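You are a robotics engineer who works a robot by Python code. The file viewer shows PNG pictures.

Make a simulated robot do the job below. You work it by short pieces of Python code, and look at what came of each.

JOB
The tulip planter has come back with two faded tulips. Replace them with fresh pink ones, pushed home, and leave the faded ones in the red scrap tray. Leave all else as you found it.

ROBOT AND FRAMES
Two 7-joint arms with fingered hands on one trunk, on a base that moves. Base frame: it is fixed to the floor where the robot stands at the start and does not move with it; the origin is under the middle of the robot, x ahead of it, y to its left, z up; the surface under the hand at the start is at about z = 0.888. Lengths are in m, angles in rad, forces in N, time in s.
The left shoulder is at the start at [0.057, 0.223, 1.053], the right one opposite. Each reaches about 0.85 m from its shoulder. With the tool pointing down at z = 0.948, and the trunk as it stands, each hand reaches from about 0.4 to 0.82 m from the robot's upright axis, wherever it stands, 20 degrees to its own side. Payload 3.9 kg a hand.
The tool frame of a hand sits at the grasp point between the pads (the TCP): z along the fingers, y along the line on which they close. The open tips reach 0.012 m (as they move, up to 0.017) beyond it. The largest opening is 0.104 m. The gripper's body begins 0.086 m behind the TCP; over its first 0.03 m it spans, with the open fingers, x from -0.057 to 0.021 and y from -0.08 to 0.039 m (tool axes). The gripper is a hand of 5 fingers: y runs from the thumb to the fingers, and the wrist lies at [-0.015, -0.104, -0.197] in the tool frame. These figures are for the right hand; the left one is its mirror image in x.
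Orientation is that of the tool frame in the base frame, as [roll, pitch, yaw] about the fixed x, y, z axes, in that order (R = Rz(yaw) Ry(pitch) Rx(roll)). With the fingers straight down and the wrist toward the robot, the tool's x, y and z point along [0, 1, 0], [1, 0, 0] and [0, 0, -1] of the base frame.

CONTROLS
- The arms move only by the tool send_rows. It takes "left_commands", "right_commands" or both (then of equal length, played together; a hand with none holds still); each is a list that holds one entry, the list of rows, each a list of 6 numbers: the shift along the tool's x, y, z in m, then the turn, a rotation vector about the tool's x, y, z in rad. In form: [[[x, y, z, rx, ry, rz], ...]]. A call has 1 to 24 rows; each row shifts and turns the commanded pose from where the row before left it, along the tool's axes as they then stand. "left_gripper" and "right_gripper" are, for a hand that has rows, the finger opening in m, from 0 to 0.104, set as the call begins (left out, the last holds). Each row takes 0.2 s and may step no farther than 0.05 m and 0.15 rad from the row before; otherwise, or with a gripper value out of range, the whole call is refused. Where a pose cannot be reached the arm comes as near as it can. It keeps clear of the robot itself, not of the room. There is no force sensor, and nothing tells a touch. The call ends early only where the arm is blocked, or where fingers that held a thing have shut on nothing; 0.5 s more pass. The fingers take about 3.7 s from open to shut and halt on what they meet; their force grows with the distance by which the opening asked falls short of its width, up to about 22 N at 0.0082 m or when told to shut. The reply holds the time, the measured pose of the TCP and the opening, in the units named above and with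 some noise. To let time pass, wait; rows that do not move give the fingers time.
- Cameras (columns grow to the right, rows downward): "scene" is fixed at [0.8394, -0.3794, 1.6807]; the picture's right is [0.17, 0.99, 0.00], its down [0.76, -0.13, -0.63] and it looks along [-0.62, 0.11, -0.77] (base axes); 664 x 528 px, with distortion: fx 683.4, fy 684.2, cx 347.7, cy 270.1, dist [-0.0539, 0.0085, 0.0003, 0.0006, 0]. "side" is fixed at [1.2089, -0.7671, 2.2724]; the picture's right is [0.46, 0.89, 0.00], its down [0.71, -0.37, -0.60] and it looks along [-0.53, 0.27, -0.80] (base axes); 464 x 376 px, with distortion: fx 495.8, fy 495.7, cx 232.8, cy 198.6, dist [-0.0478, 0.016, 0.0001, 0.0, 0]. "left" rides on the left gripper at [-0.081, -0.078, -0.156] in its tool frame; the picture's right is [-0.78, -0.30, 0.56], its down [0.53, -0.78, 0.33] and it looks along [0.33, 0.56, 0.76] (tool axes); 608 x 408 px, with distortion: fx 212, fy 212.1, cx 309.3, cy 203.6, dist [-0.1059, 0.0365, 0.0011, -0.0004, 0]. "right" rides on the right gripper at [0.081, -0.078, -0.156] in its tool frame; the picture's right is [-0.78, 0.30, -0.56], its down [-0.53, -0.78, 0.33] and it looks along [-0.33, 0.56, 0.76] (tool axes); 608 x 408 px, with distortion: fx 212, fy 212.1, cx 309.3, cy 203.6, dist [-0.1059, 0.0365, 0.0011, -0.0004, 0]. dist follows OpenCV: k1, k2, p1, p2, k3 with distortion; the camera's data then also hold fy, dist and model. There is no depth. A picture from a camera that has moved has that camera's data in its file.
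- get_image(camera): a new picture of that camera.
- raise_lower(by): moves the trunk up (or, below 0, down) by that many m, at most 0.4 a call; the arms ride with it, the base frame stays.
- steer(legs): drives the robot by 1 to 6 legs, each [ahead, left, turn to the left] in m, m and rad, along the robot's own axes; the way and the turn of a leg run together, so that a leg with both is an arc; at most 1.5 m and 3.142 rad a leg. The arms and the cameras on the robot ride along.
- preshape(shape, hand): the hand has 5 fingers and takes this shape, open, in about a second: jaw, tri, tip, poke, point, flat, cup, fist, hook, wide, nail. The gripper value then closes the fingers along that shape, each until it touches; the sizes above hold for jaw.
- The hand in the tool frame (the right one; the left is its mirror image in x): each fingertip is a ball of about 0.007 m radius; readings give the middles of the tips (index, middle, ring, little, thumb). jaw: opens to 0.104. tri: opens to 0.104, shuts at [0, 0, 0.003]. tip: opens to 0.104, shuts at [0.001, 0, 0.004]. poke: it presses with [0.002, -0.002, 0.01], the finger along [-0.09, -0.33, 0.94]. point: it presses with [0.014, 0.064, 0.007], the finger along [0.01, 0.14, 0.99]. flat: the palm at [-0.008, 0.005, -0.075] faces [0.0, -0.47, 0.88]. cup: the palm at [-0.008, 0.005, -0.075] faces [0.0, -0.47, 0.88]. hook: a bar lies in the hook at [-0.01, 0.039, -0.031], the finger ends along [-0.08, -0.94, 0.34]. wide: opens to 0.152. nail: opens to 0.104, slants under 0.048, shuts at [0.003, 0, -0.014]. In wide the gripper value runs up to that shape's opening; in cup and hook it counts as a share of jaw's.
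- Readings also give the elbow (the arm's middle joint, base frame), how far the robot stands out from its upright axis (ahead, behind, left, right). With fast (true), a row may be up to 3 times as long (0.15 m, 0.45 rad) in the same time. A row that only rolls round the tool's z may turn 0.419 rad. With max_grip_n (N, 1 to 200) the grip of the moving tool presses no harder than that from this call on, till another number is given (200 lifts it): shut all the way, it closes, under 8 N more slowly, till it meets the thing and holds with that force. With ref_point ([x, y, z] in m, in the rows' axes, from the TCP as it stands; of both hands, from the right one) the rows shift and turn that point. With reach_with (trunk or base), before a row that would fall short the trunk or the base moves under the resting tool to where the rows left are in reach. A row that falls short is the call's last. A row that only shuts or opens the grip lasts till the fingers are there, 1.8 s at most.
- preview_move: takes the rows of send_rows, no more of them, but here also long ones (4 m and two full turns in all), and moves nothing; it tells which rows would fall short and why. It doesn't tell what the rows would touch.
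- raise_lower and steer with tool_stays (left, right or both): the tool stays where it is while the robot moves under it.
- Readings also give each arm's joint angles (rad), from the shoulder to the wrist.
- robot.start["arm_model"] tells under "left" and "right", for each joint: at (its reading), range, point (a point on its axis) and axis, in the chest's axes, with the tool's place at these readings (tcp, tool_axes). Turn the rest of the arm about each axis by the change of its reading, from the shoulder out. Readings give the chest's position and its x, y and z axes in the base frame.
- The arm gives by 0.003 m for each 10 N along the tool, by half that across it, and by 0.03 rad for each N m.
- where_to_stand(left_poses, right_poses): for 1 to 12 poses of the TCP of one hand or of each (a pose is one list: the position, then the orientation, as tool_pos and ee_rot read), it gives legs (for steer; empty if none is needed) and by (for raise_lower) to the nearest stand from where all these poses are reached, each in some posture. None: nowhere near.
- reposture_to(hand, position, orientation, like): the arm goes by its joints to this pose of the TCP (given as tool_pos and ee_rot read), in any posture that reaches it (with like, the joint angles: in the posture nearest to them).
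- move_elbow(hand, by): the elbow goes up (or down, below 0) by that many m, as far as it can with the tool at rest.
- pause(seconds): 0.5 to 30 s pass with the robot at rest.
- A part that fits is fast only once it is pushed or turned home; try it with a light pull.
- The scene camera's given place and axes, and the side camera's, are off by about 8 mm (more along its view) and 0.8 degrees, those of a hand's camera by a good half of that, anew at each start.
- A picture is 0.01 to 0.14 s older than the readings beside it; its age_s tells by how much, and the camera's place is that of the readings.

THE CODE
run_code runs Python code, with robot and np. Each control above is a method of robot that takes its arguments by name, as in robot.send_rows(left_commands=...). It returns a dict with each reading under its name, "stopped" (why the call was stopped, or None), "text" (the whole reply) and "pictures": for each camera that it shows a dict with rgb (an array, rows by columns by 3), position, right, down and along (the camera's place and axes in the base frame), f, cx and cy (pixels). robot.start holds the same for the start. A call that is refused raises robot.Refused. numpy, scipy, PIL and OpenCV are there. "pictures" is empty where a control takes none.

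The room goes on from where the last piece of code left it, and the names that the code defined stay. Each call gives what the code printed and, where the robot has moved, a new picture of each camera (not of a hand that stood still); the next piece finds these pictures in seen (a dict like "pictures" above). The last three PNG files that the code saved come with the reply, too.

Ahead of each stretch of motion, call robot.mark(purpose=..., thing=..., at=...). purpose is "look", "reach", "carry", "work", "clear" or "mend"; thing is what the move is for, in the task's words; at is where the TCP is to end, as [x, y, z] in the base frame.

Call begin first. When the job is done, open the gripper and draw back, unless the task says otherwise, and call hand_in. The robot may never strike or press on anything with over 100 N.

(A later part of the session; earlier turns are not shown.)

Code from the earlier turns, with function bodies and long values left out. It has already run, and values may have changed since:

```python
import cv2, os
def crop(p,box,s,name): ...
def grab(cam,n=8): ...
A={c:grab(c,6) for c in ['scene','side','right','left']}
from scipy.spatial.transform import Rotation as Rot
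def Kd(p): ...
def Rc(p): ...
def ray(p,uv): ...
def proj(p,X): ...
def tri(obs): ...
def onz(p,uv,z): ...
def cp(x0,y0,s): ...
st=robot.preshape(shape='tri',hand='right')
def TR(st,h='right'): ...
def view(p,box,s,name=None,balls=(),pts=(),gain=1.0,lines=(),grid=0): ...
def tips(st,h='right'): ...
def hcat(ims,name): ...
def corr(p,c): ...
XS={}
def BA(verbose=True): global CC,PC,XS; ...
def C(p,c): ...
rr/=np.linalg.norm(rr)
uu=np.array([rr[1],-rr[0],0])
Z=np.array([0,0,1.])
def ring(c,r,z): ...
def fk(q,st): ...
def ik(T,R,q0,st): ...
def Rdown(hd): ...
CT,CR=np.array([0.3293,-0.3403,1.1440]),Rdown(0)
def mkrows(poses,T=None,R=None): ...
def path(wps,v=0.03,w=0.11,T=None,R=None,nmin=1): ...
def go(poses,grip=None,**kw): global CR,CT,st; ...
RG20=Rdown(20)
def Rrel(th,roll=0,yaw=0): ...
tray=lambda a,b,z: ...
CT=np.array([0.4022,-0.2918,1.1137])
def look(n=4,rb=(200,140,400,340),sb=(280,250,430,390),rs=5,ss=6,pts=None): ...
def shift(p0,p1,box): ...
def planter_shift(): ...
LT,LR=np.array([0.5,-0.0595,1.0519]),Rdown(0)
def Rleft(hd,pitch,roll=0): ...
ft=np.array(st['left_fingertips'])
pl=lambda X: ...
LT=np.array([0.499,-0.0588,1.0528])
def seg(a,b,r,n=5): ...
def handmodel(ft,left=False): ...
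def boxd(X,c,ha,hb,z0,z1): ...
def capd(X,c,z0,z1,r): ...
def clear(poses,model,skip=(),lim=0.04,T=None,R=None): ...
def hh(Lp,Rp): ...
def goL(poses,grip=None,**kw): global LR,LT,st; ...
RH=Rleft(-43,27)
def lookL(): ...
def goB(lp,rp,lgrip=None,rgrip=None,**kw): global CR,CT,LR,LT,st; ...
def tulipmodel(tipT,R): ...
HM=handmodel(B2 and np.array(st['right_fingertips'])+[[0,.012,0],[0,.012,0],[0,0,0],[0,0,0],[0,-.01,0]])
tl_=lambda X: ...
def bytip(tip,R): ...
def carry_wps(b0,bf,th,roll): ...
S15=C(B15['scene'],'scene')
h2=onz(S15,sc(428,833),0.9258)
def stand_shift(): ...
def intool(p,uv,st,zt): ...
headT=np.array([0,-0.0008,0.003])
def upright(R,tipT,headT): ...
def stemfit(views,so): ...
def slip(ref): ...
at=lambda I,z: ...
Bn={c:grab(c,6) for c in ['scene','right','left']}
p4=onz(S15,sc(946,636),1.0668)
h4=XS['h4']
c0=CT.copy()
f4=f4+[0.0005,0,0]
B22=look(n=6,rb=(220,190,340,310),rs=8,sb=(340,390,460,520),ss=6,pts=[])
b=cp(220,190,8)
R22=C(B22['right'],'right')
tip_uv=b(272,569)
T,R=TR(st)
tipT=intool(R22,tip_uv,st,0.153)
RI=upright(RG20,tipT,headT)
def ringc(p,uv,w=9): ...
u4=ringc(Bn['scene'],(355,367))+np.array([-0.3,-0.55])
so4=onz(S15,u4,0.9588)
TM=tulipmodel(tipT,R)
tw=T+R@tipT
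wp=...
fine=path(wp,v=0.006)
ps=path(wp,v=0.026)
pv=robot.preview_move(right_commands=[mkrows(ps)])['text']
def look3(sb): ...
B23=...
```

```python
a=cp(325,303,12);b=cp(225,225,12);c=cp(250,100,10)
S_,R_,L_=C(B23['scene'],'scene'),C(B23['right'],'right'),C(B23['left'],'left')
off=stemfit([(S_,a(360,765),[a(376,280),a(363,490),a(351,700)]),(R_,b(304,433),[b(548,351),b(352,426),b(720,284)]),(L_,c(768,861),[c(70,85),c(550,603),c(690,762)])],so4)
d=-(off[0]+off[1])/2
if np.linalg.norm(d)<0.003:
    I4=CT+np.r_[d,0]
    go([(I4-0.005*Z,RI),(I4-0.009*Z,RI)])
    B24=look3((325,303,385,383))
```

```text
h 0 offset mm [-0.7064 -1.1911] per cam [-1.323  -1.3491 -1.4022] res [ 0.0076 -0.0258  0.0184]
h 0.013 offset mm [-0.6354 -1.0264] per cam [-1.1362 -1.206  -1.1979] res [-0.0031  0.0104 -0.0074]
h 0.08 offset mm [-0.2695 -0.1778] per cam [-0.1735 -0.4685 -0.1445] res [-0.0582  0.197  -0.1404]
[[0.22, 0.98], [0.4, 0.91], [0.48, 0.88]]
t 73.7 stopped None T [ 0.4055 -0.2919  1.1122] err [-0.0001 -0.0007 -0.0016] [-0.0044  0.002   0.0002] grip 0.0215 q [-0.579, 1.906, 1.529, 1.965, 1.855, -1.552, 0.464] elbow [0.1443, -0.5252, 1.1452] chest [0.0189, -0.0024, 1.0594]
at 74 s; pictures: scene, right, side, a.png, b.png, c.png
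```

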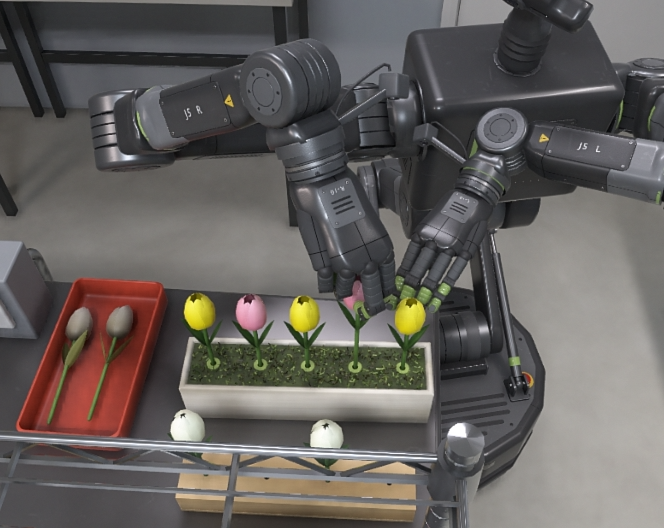

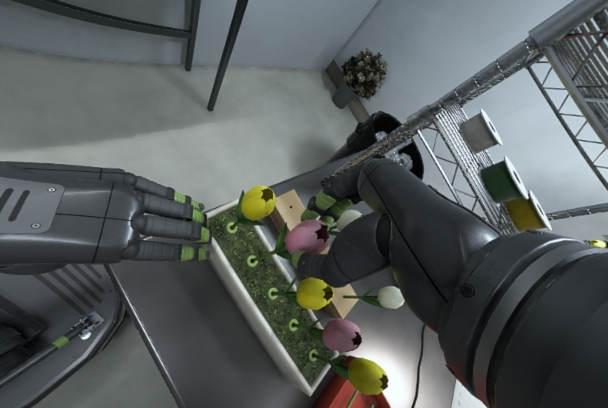

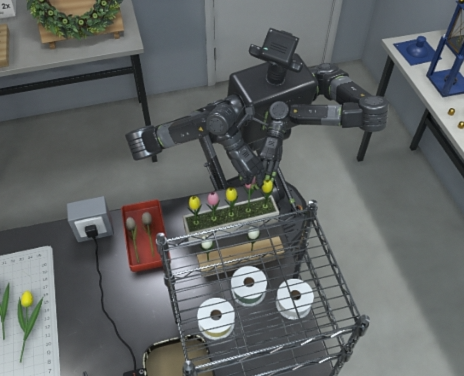

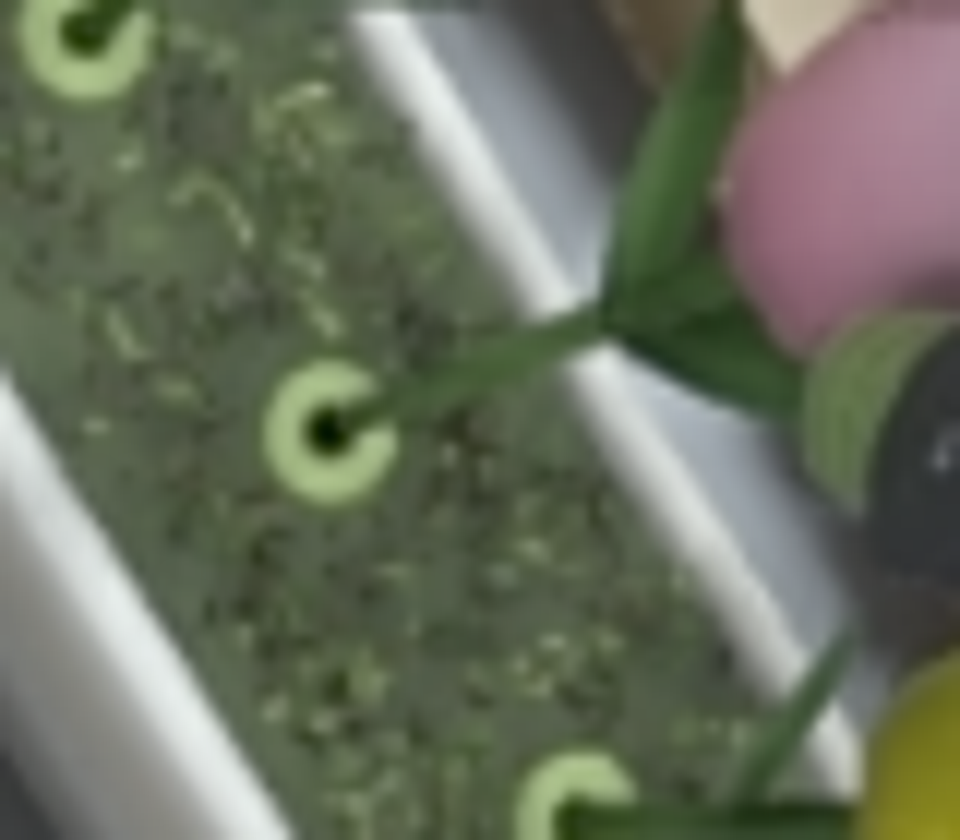

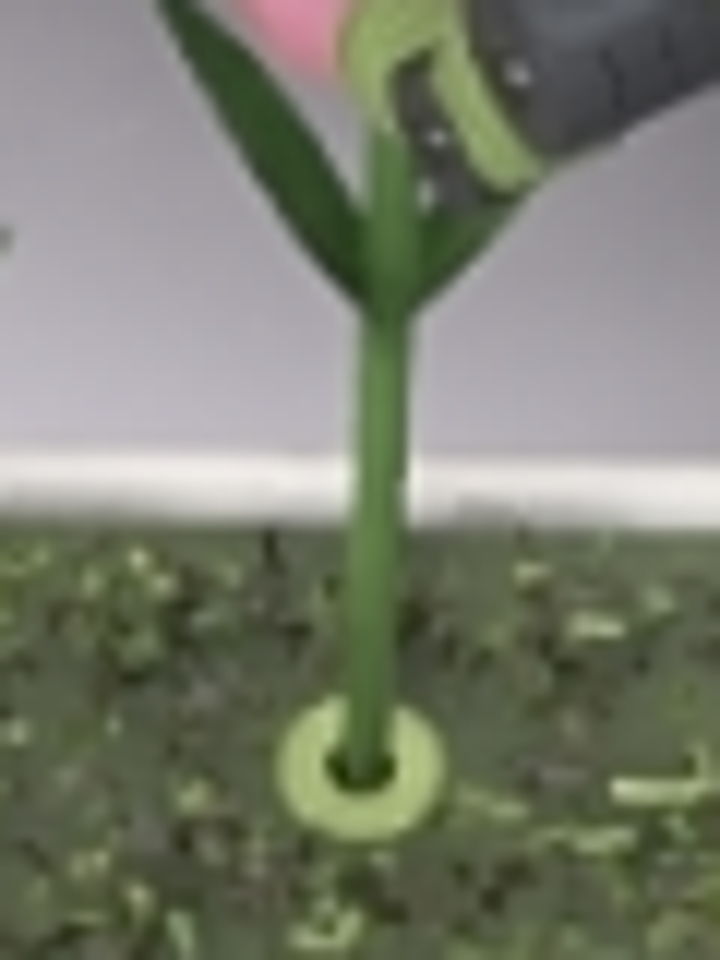

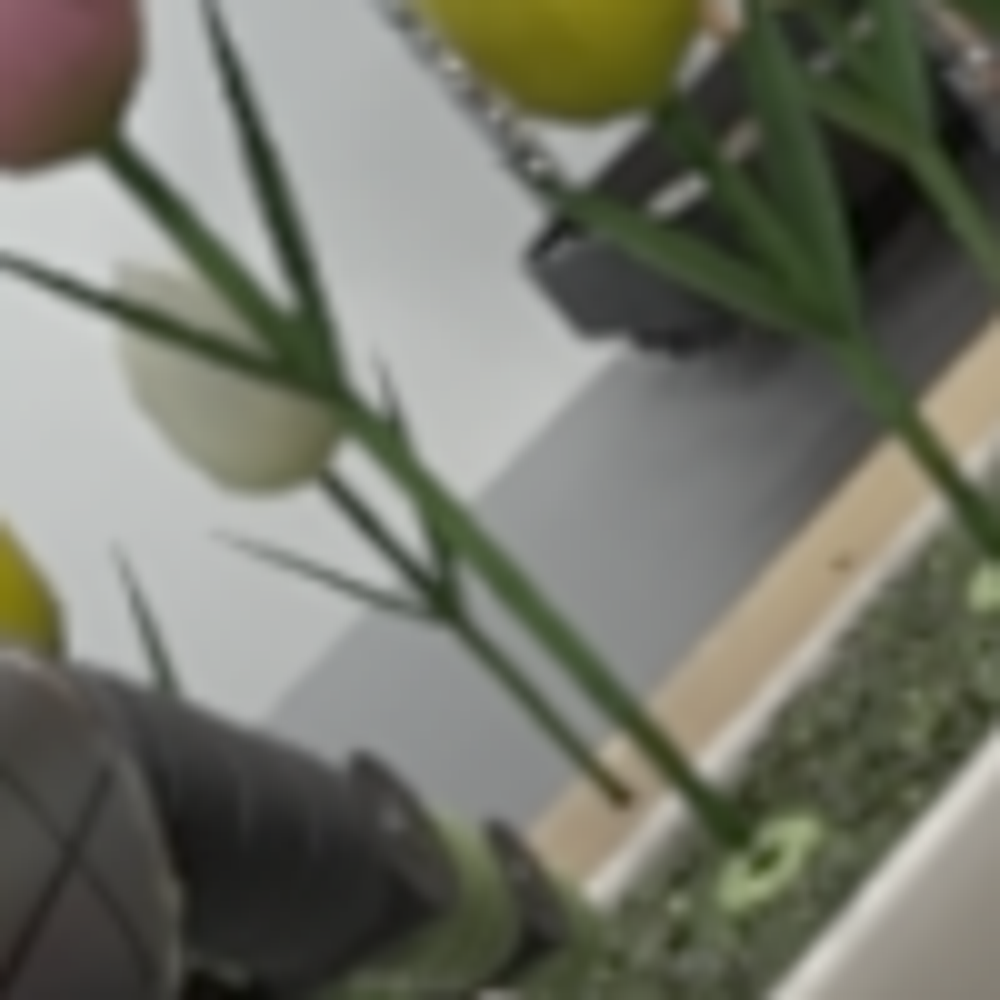

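```python
def reltip(views,so):
    ob=[]
    for p,suv,tuv in views:
        o,v=ray(p,suv);q=dict(p);q['position']=so-v*((so-o)@v);ob.append((q,tuv))
    X,e=tri(ob);print('tip rel mm',(X-so)*1000,e);return X-so
reltip([(S_,a(360,765),a(351,693)),(R_,b(304,433),b(350,428)),(L_,c(768,861),c(715,790))],so4)
S_,R_,L_=C(B24['scene'],'scene'),C(B24['right'],'right'),C(B24['left'],'left')
rt=reltip([(S_,a(360,765),a(367,762)),(R_,b(329,431),b(358,414)),(L_,c(768,861),c(737,838))],so4)
off=stemfit([(S_,a(360,765),[a(385,350),a(380,490),a(369,720)]),(R_,b(329,431),[b(575,335),b(372,409),b(720,280)]),(L_,c(768,861),[c(120,163),c(560,638),c(690,783)])],so4)
print(st['right_fingertips'])
def dview(p,q,box,s):
    d=dict(p);k=np.median(p['rgb'][box[1]:box[3],box[0]:box[2]]/(q['rgb'][box[1]:box[3],box[0]:box[2]]+1e-3));d['rgb']=np.clip(128+3*(p['rgb']-k*q['rgb']),0,255);return view(d,box,s)
hcat([dview(B23['left'],B22['left'],(305,160,345,200),16),dview(B24['left'],B22['left'],(305,160,345,200),16)],'a.png')
hcat([view(B23['right'],(270,185,350,285),7,gain=1.3),view(B24['right'],(270,185,350,285),7,gain=1.3)],'b.png')
```

```text
tip rel mm [ 0.0128 -1.2609 13.3656] [array([-0.1,  0.3]), array([-0.3, -0. ]), array([-0.1, -0.3])]
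tip rel mm [ 2.5641 -0.0842  4.7378] [array([-0.2, -0. ]), array([-0.1, -0.1]), array([-0.,  0.])]
h 0 offset mm [-0.1586  0.7942] per cam [-0.7408  0.6764  0.6104] res [-0.0044 -0.0196  0.0153]
h 0.013 offset mm [0.2053 0.7558] per cam [-0.7936  0.7198  0.8049] res [ 0.0118  0.053  -0.0416]
h 0.08 offset mm [2.0811 0.5578] per cam [-1.0657  0.9435  1.8073] res [ 0.0954  0.4272 -0.3348]
[[-0.2, -0.98], [0.41, 0.91], [0.47, 0.88]]
[[0.0084, 0.0176, 0.0044], [-0.0096, 0.0171, 0.0036], [-0.0249, -0.0042, -0.0658], [-0.0372, -0.0045, -0.0708], [0.0006, -0.0216, 0.0031]]
at 74 s; pictures: a.png, b.png
```

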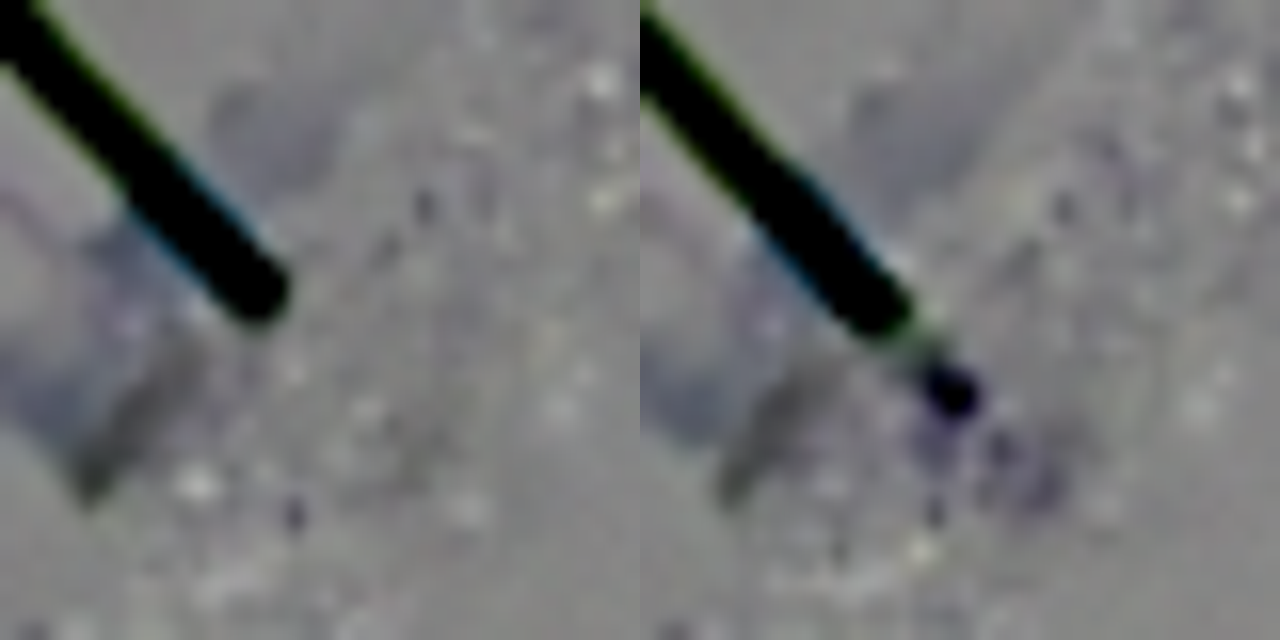

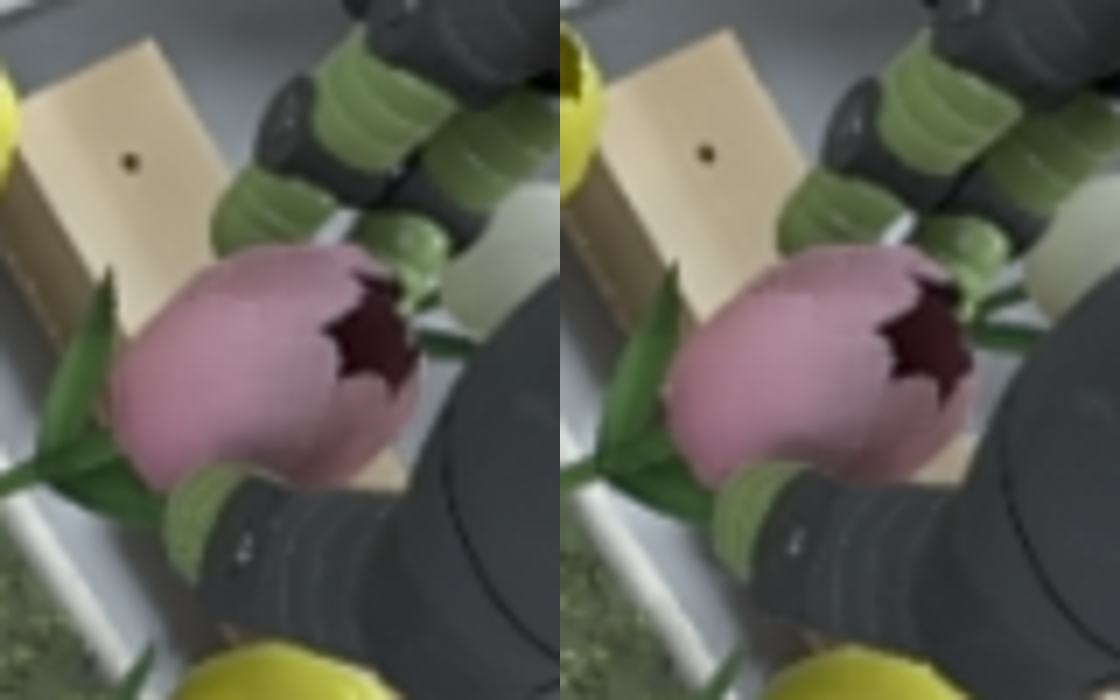

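```python
I4=CT+[-0.0021,0.0,0]
go([(I4-0.001*Z,RI)])
B25=look3((325,303,385,383))
```

```text
t 74.3 stopped None T [ 0.4038 -0.2909  1.1124] err [ 0.0003  0.0003 -0.0004] [-0.0041  0.0011  0.0002] grip 0.0215 q [-0.574, 1.901, 1.529, 1.974, 1.857, -1.553, 0.469] elbow [0.1421, -0.5248, 1.143] chest [0.0189, -0.0024, 1.0594]
at 74 s; pictures: scene, side, a.png, b.png, c.png
```

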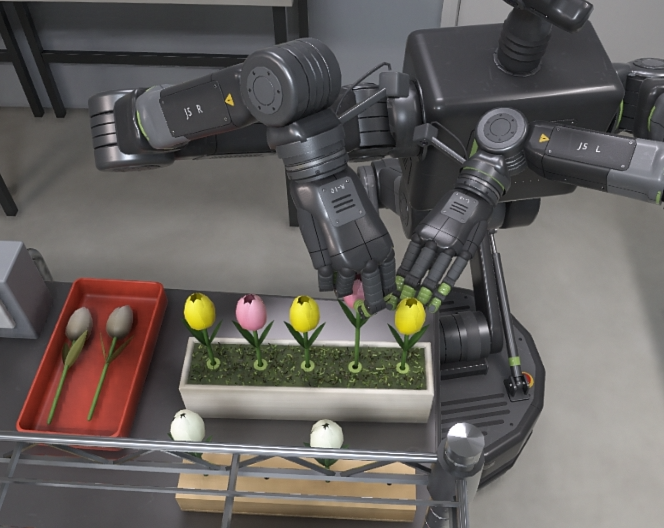

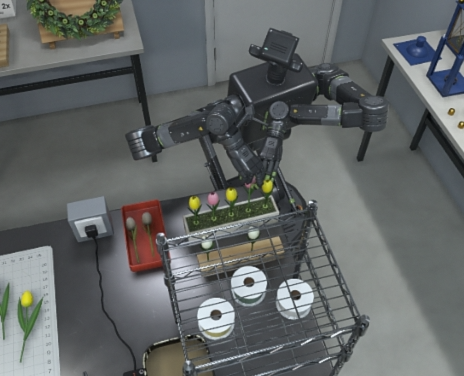

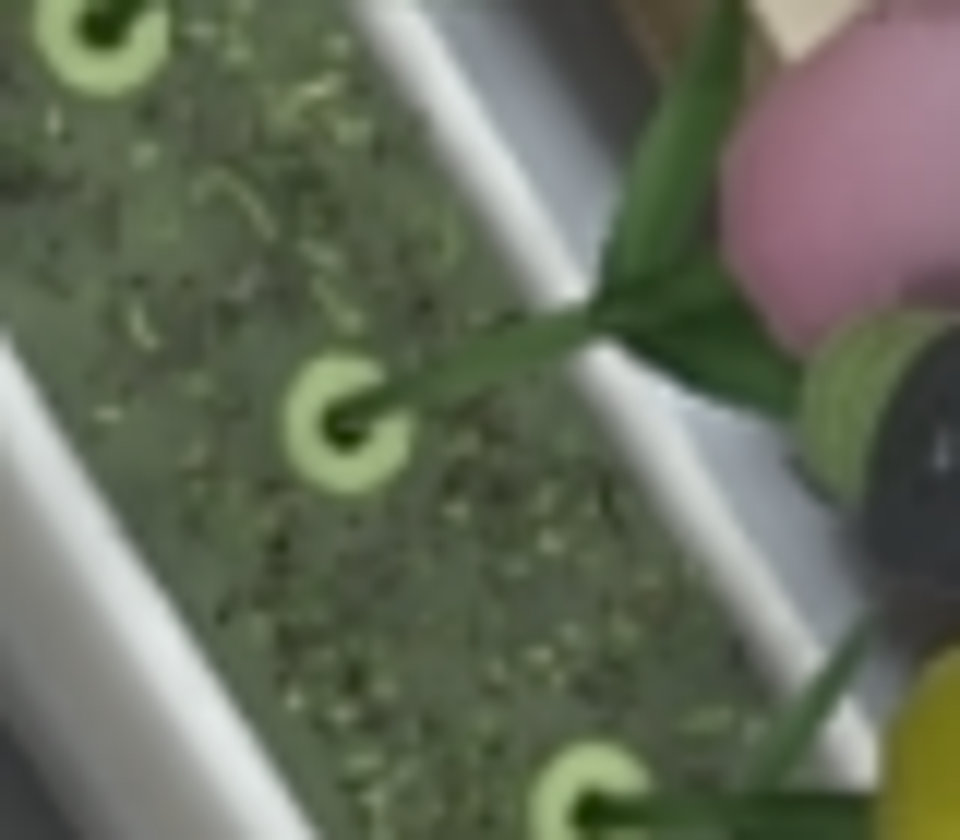

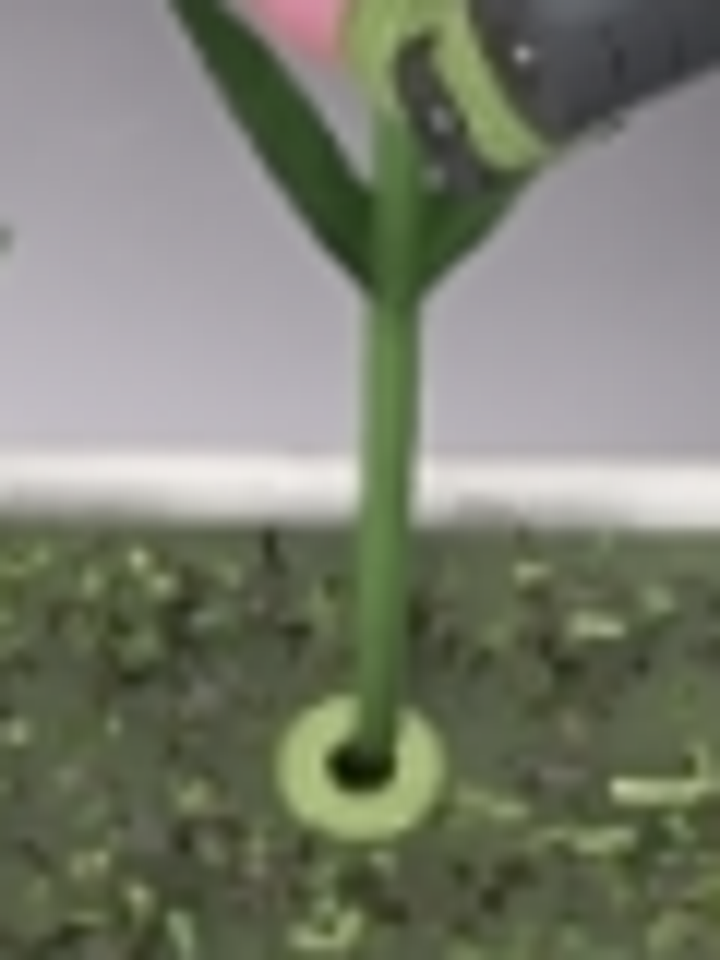

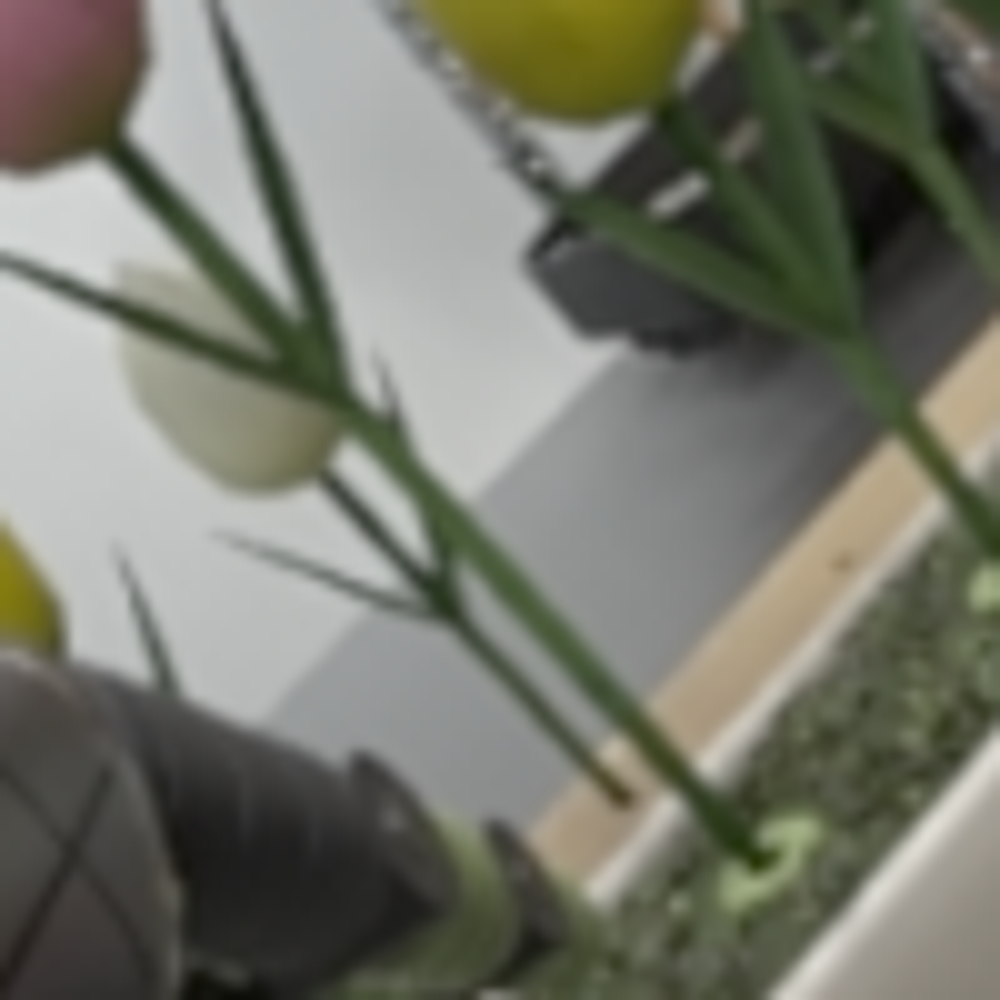

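```python
I4=CT+[0.0004,-0.0013,0]
robot.mark(purpose="work",thing="second fresh pink tulip",at=[float(I4[0]),float(I4[1]),1.066])
go([at(I4,z) for z in(1.112,1.109,1.106,1.102)])
s=slip(B25['right']);print(s)
ok=np.abs(s[0][:2]).max()<1.0 and abs(TR(st)[0][2]-CT[2])<0.0016
B26=look3((325,303,385,383))
print(ok)
```

```text
t 75.4 stopped None T [ 0.4047 -0.2926  1.1009] err [ 0.0008 -0.0001 -0.0011] [-0.0041  0.0011  0.0002] grip 0.0214 q [-0.585, 1.88, 1.515, 2.002, 1.845, -1.532, 0.471] elbow [0.1387, -0.5274, 1.1389] chest [0.019, -0.0025, 1.0594]
(array([0.372 , 0.1325, 0.9726]), array([ 2.3329, -0.9455,  0.953 ]))
True
at 75 s; pictures: scene, right, side, a.png, b.png, c.png
```

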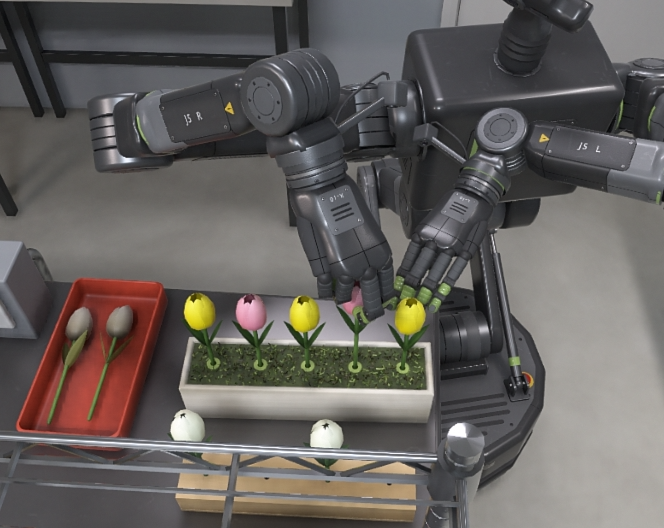

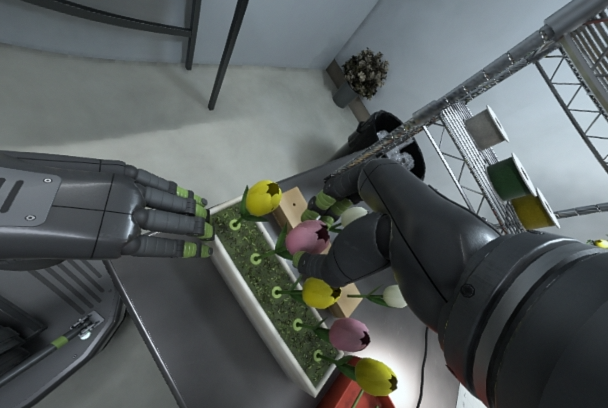

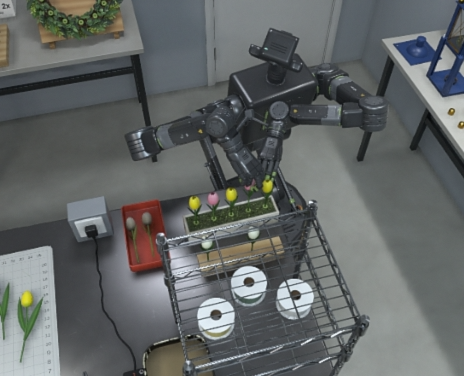

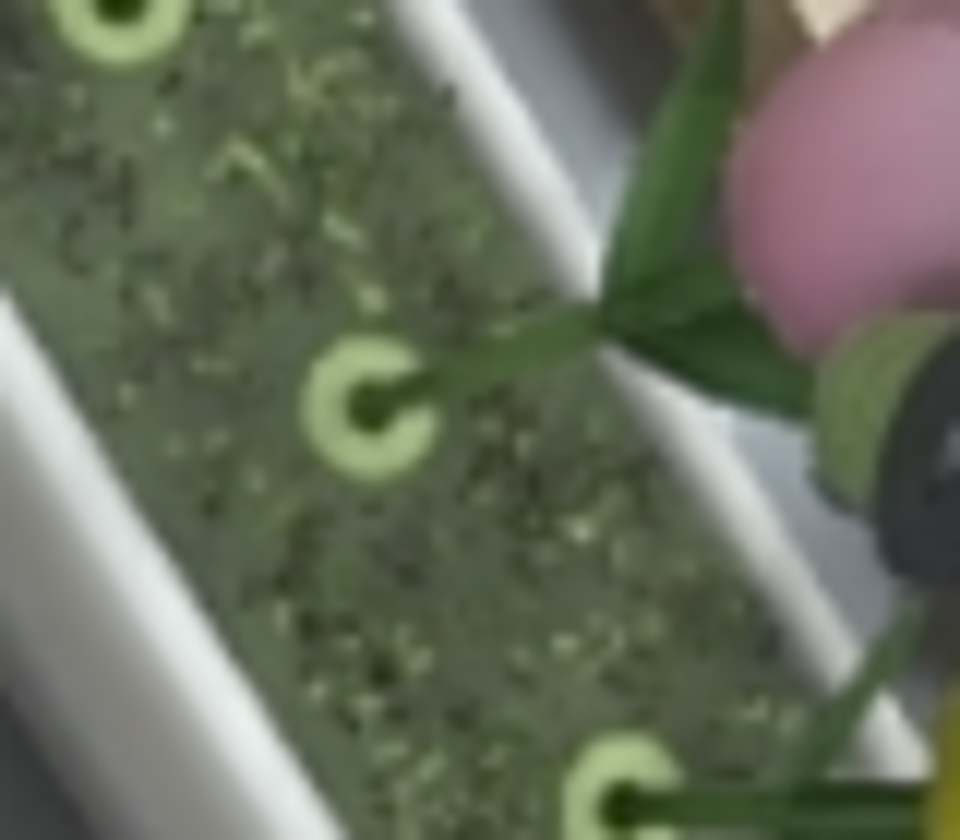

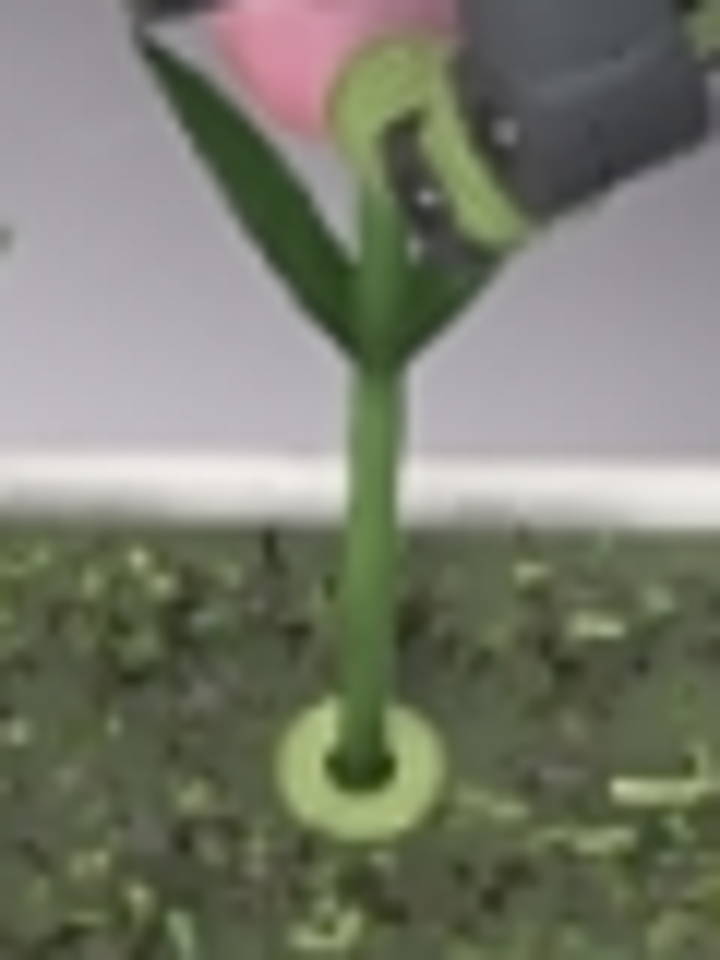

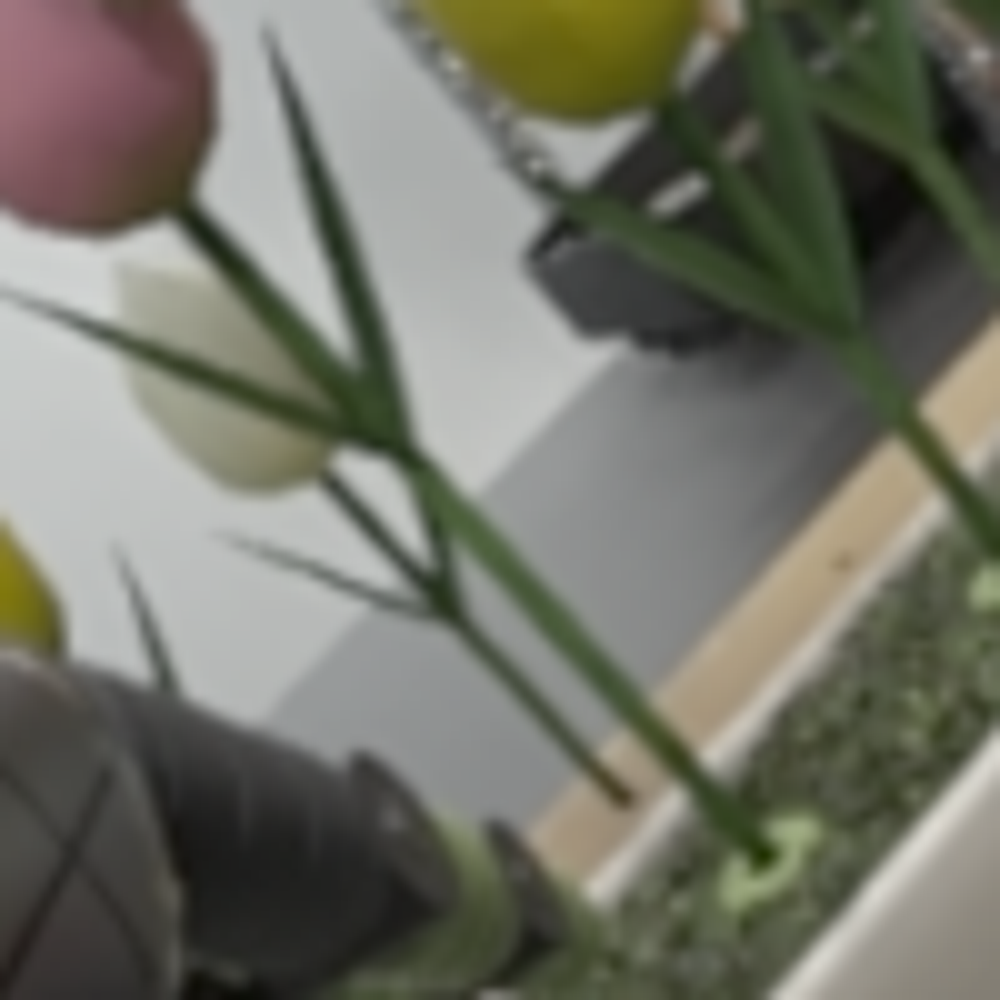

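```python
go([at(I4,z) for z in(1.095,1.087,1.080,1.075,1.071,1.068,1.0655)])
zb=TR(st)[0][2];print(slip(B26['right']),planter_shift())
Bh={c:grab(c,6) for c in ['scene','right','left']}
if zb-CT[2]>0.003 and zb<1.073:
    go([at(I4,z) for z in(1.069,zb+0.001,zb+0.003,zb+0.0048)])
    print(slip(B26['right']),planter_shift())
Bp4={c:grab(c,6) for c in ['scene','right','left']}
print('left cam: planter',shift(Bh['left'],Bp4['left'],(316,178,345,205)),'head',shift(Bh['left'],Bp4['left'],(250,105,290,145)))
hcat([view(Bh['left'],(230,70,370,260),5,gain=1.4),view(Bp4['left'],(230,70,370,260),5,gain=1.4)],'a.png')
```

```text
t 77.3 stopped None T [ 0.4036 -0.2912  1.0699] err [-0.0003  0.0013  0.0044] [-0.0022 -0.0069 -0.0019] grip 0.0222 q [-0.611, 1.822, 1.47, 2.082, 1.796, -1.463, 0.482] elbow [0.1293, -0.5376, 1.1221] chest [0.0181, -0.0023, 1.0595]
(array([ 1.1602, -0.3114,  0.972 ]), array([0.6394, 0.7826, 0.9704])) (array([0.0475, 3.2722, 0.9715]), array([ 0.4239, -0.871 ,  0.9628]))
t 78.6 stopped None T [ 0.4035 -0.2933  1.0727] err [-0.0004 -0.0008 -0.002 ] [-0.0035  0.0024 -0.0018] grip 0.022 q [-0.602, 1.831, 1.468, 2.075, 1.806, -1.475, 0.482] elbow [0.1319, -0.5328, 1.1259] chest [0.019, -0.0023, 1.0582]
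(array([0.2774, 0.3594, 0.9656]), array([0.6425, 0.9813, 0.9687])) (array([0.0111, 3.0497, 0.9699]), array([ 0.3267, -2.2909,  0.9551]))
left cam: planter [0.3381 0.2224 0.9814] head [-0.1698 -1.1298  0.9753]
at 79 s; pictures: scene, right, side, a.png
```

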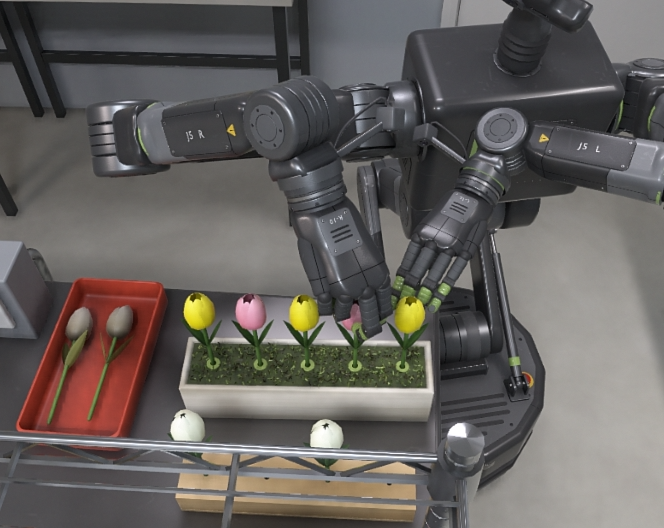

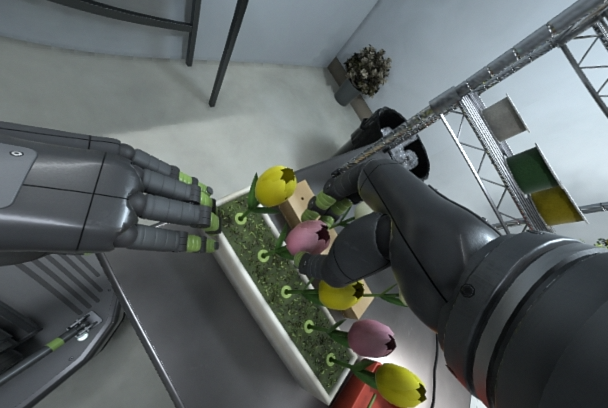

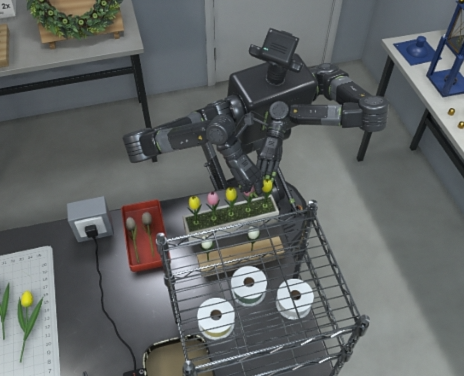

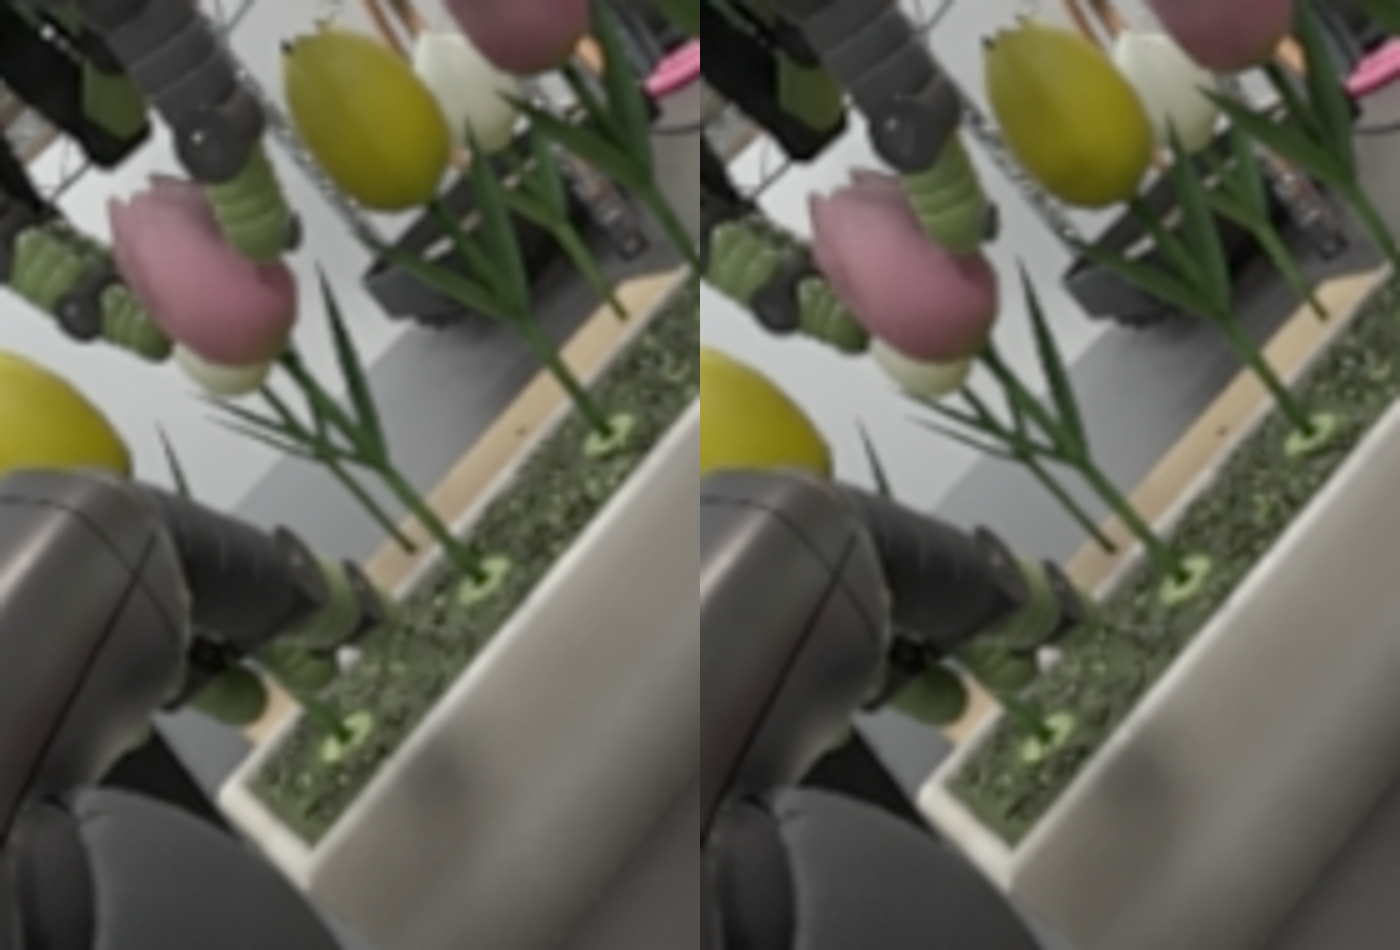

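```python
go([at(I4,CT[2]+0.0015),at(I4,CT[2]+0.003)])
print(slip(B26['right']),planter_shift())
Bp5={c:grab(c,6) for c in ['scene','right','left']}
for n,bx in dict(planter=(316,178,345,205),head=(255,118,290,145),fork=(298,150,312,168),bg=(380,20,420,50)).items(): print(n,shift(Bh['left'],Bp5['left'],bx))
hcat([view(Bh['left'],(230,70,370,260),5,gain=1.4),view(Bp5['left'],(230,70,370,260),5,gain=1.4)],'a.png')
```

```text
t 79.3 stopped None T [ 0.4047 -0.293   1.0758] err [ 0.0008 -0.0005 -0.0019] [-0.0028  0.0005 -0.0018] grip 0.022 q [-0.597, 1.834, 1.468, 2.066, 1.81, -1.478, 0.478] elbow [0.1311, -0.536, 1.1255] chest [0.019, -0.0022, 1.0583]
(array([0.4892, 0.6964, 0.9561]), array([0.3945, 1.294 , 0.9656])) (array([0.8979, 2.939 , 0.966 ]), array([ 1.5691, -3.1761,  0.954 ]))
planter [-1.9128 -1.0916  0.9819]
head [-2.0085 -3.0774  0.9268]
fork [-1.6545 -2.1943  0.9624]
bg [-0.1101 -0.1359  0.9956]
at 79 s; pictures: scene, right, side, a.png
```

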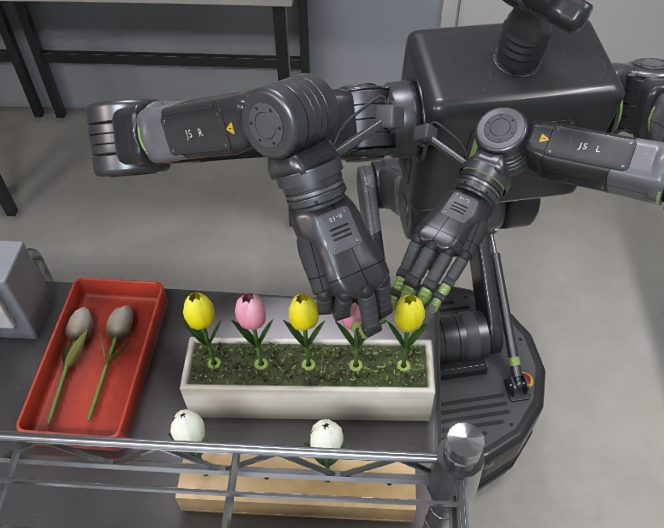

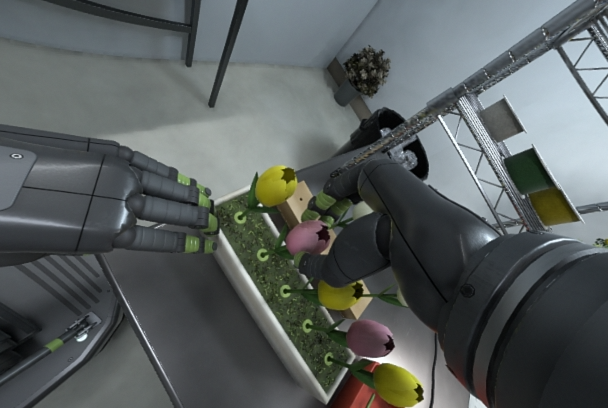

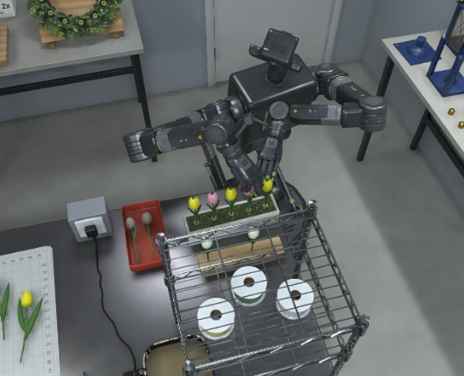

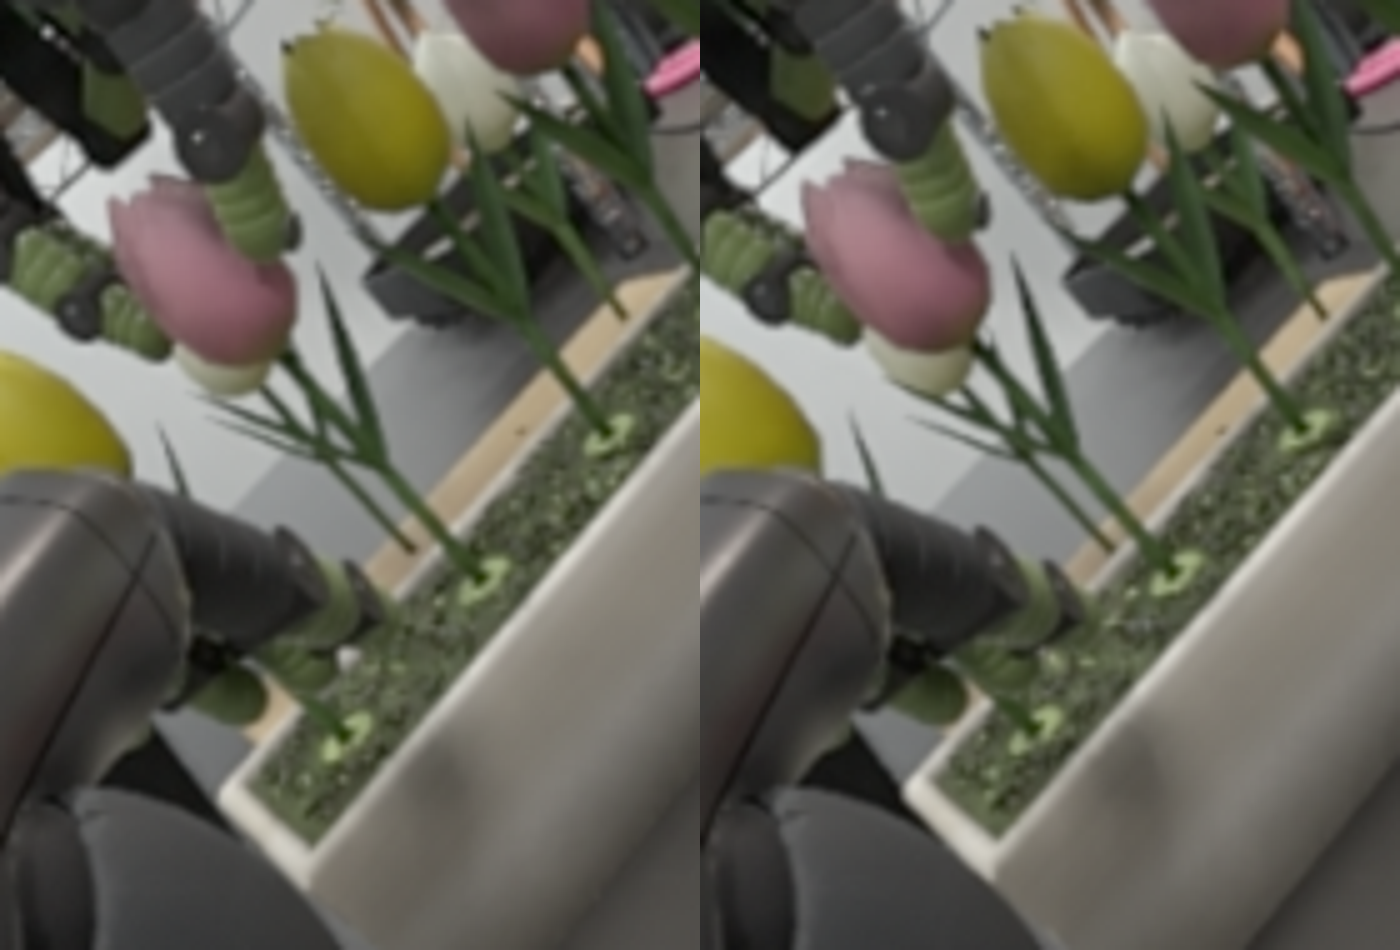

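```python
go([at(I4,z) for z in(1.075,1.072,1.070)])
endR=np.array([0.33,-0.355,1.17]);endL=np.array([0.345,-0.09,1.03])
robot.mark(purpose="clear",thing="second fresh pink tulip",at=[float(x) for x in endR])
go([(CT,CR)],grip=0.052)
c0=CT.copy()
rp=path([(c0+0.036*Z,RI),(c0+np.array([-0.02,-0.018,0.072]),RG20),(endR,Rdown(15))],v=0.022)
lp=path([(LT+np.array([0.0,0.04,0.02]),RH),(endL,RH)],T=LT,R=LR,v=0.02)
pv=robot.preview_move(right_commands=[mkrows(rp)])['text'];pv2=robot.preview_move(left_commands=[mkrows(lp,LT,LR)])['text'];print(pv,pv2,len(rp),len(lp),clear(lp,handmodel(ft,True)))
if pv.startswith('every') and pv2.startswith('every'):
    goB(lp,rp,rgrip=0.104)
E={c:grab(c,8) for c in ['scene','right','left','side']}
print(planter_shift(),stand_shift(),'tray',shift(A['scene'],E['scene'],(70,274,170,300)))
view(E['scene'],(0,260,460,528),3,'a.png')
view(E['left'],(240,40,560,280),4,'b.png',gain=1.3)
hcat([view(A['side'],(40,160,330,376),2),view(E['side'],(40,160,330,376),2)],'c.png')
```

```text
t 80.2 stopped None T [ 0.4048 -0.2915  1.0718] err [0.0009 0.001  0.0018] [-0.0043 -0.0011 -0.0019] grip 0.0222 q [-0.602, 1.827, 1.459, 2.077, 1.801, -1.466, 0.48] elbow [0.1303, -0.5342, 1.1247] chest [0.0185, -0.0018, 1.0584]
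t 81.9 stopped None T [ 0.4039 -0.2926  1.0702] err [-0.     -0.0001  0.0002] [-0.005   0.0008 -0.0018] grip 0.0523 q [-0.602, 1.827, 1.459, 2.079, 1.801, -1.466, 0.48] elbow [0.1303, -0.5342, 1.1247] chest [0.0187, -0.0019, 1.0583]
every row is in reach
right fingertips at the last pose, as now bent (base frame): [[0.361, -0.338, 1.166], [0.364, -0.355, 1.166], [0.33, -0.38, 1.226], [0.332, -0.391, 1.233], [0.297, -0.363, 1.167]] every row is in reach
left fingertips at the last pose, as now bent (base frame): [[0.38, -0.131, 1.054], [0.392, -0.119, 1.054], [0.403, -0.106, 1.058], [0.405, -0.088, 1.073], [0.307, -0.055, 1.002]] 9 8 {'planter': (0.038, 0), 'T5': (0.03, 0)}
B t 84.2 stopped None Lerr [-0.0015  0.      0.0019] R [ 0.3306 -0.3553  1.1697] Rerr [ 0.0006 -0.0003 -0.0003] grip 0.0978
(array([0.2673, 3.4065, 0.9635]), array([ 0.7742, -1.1545,  0.9701])) (array([0.042 , 0.0047, 0.9956]), array([-0.1794, -0.184 ,  0.7667])) tray [ 0.0166 -0.      0.9951]
at 86 s; pictures: scene, right, left, side, a.png, b.png, c.png
```

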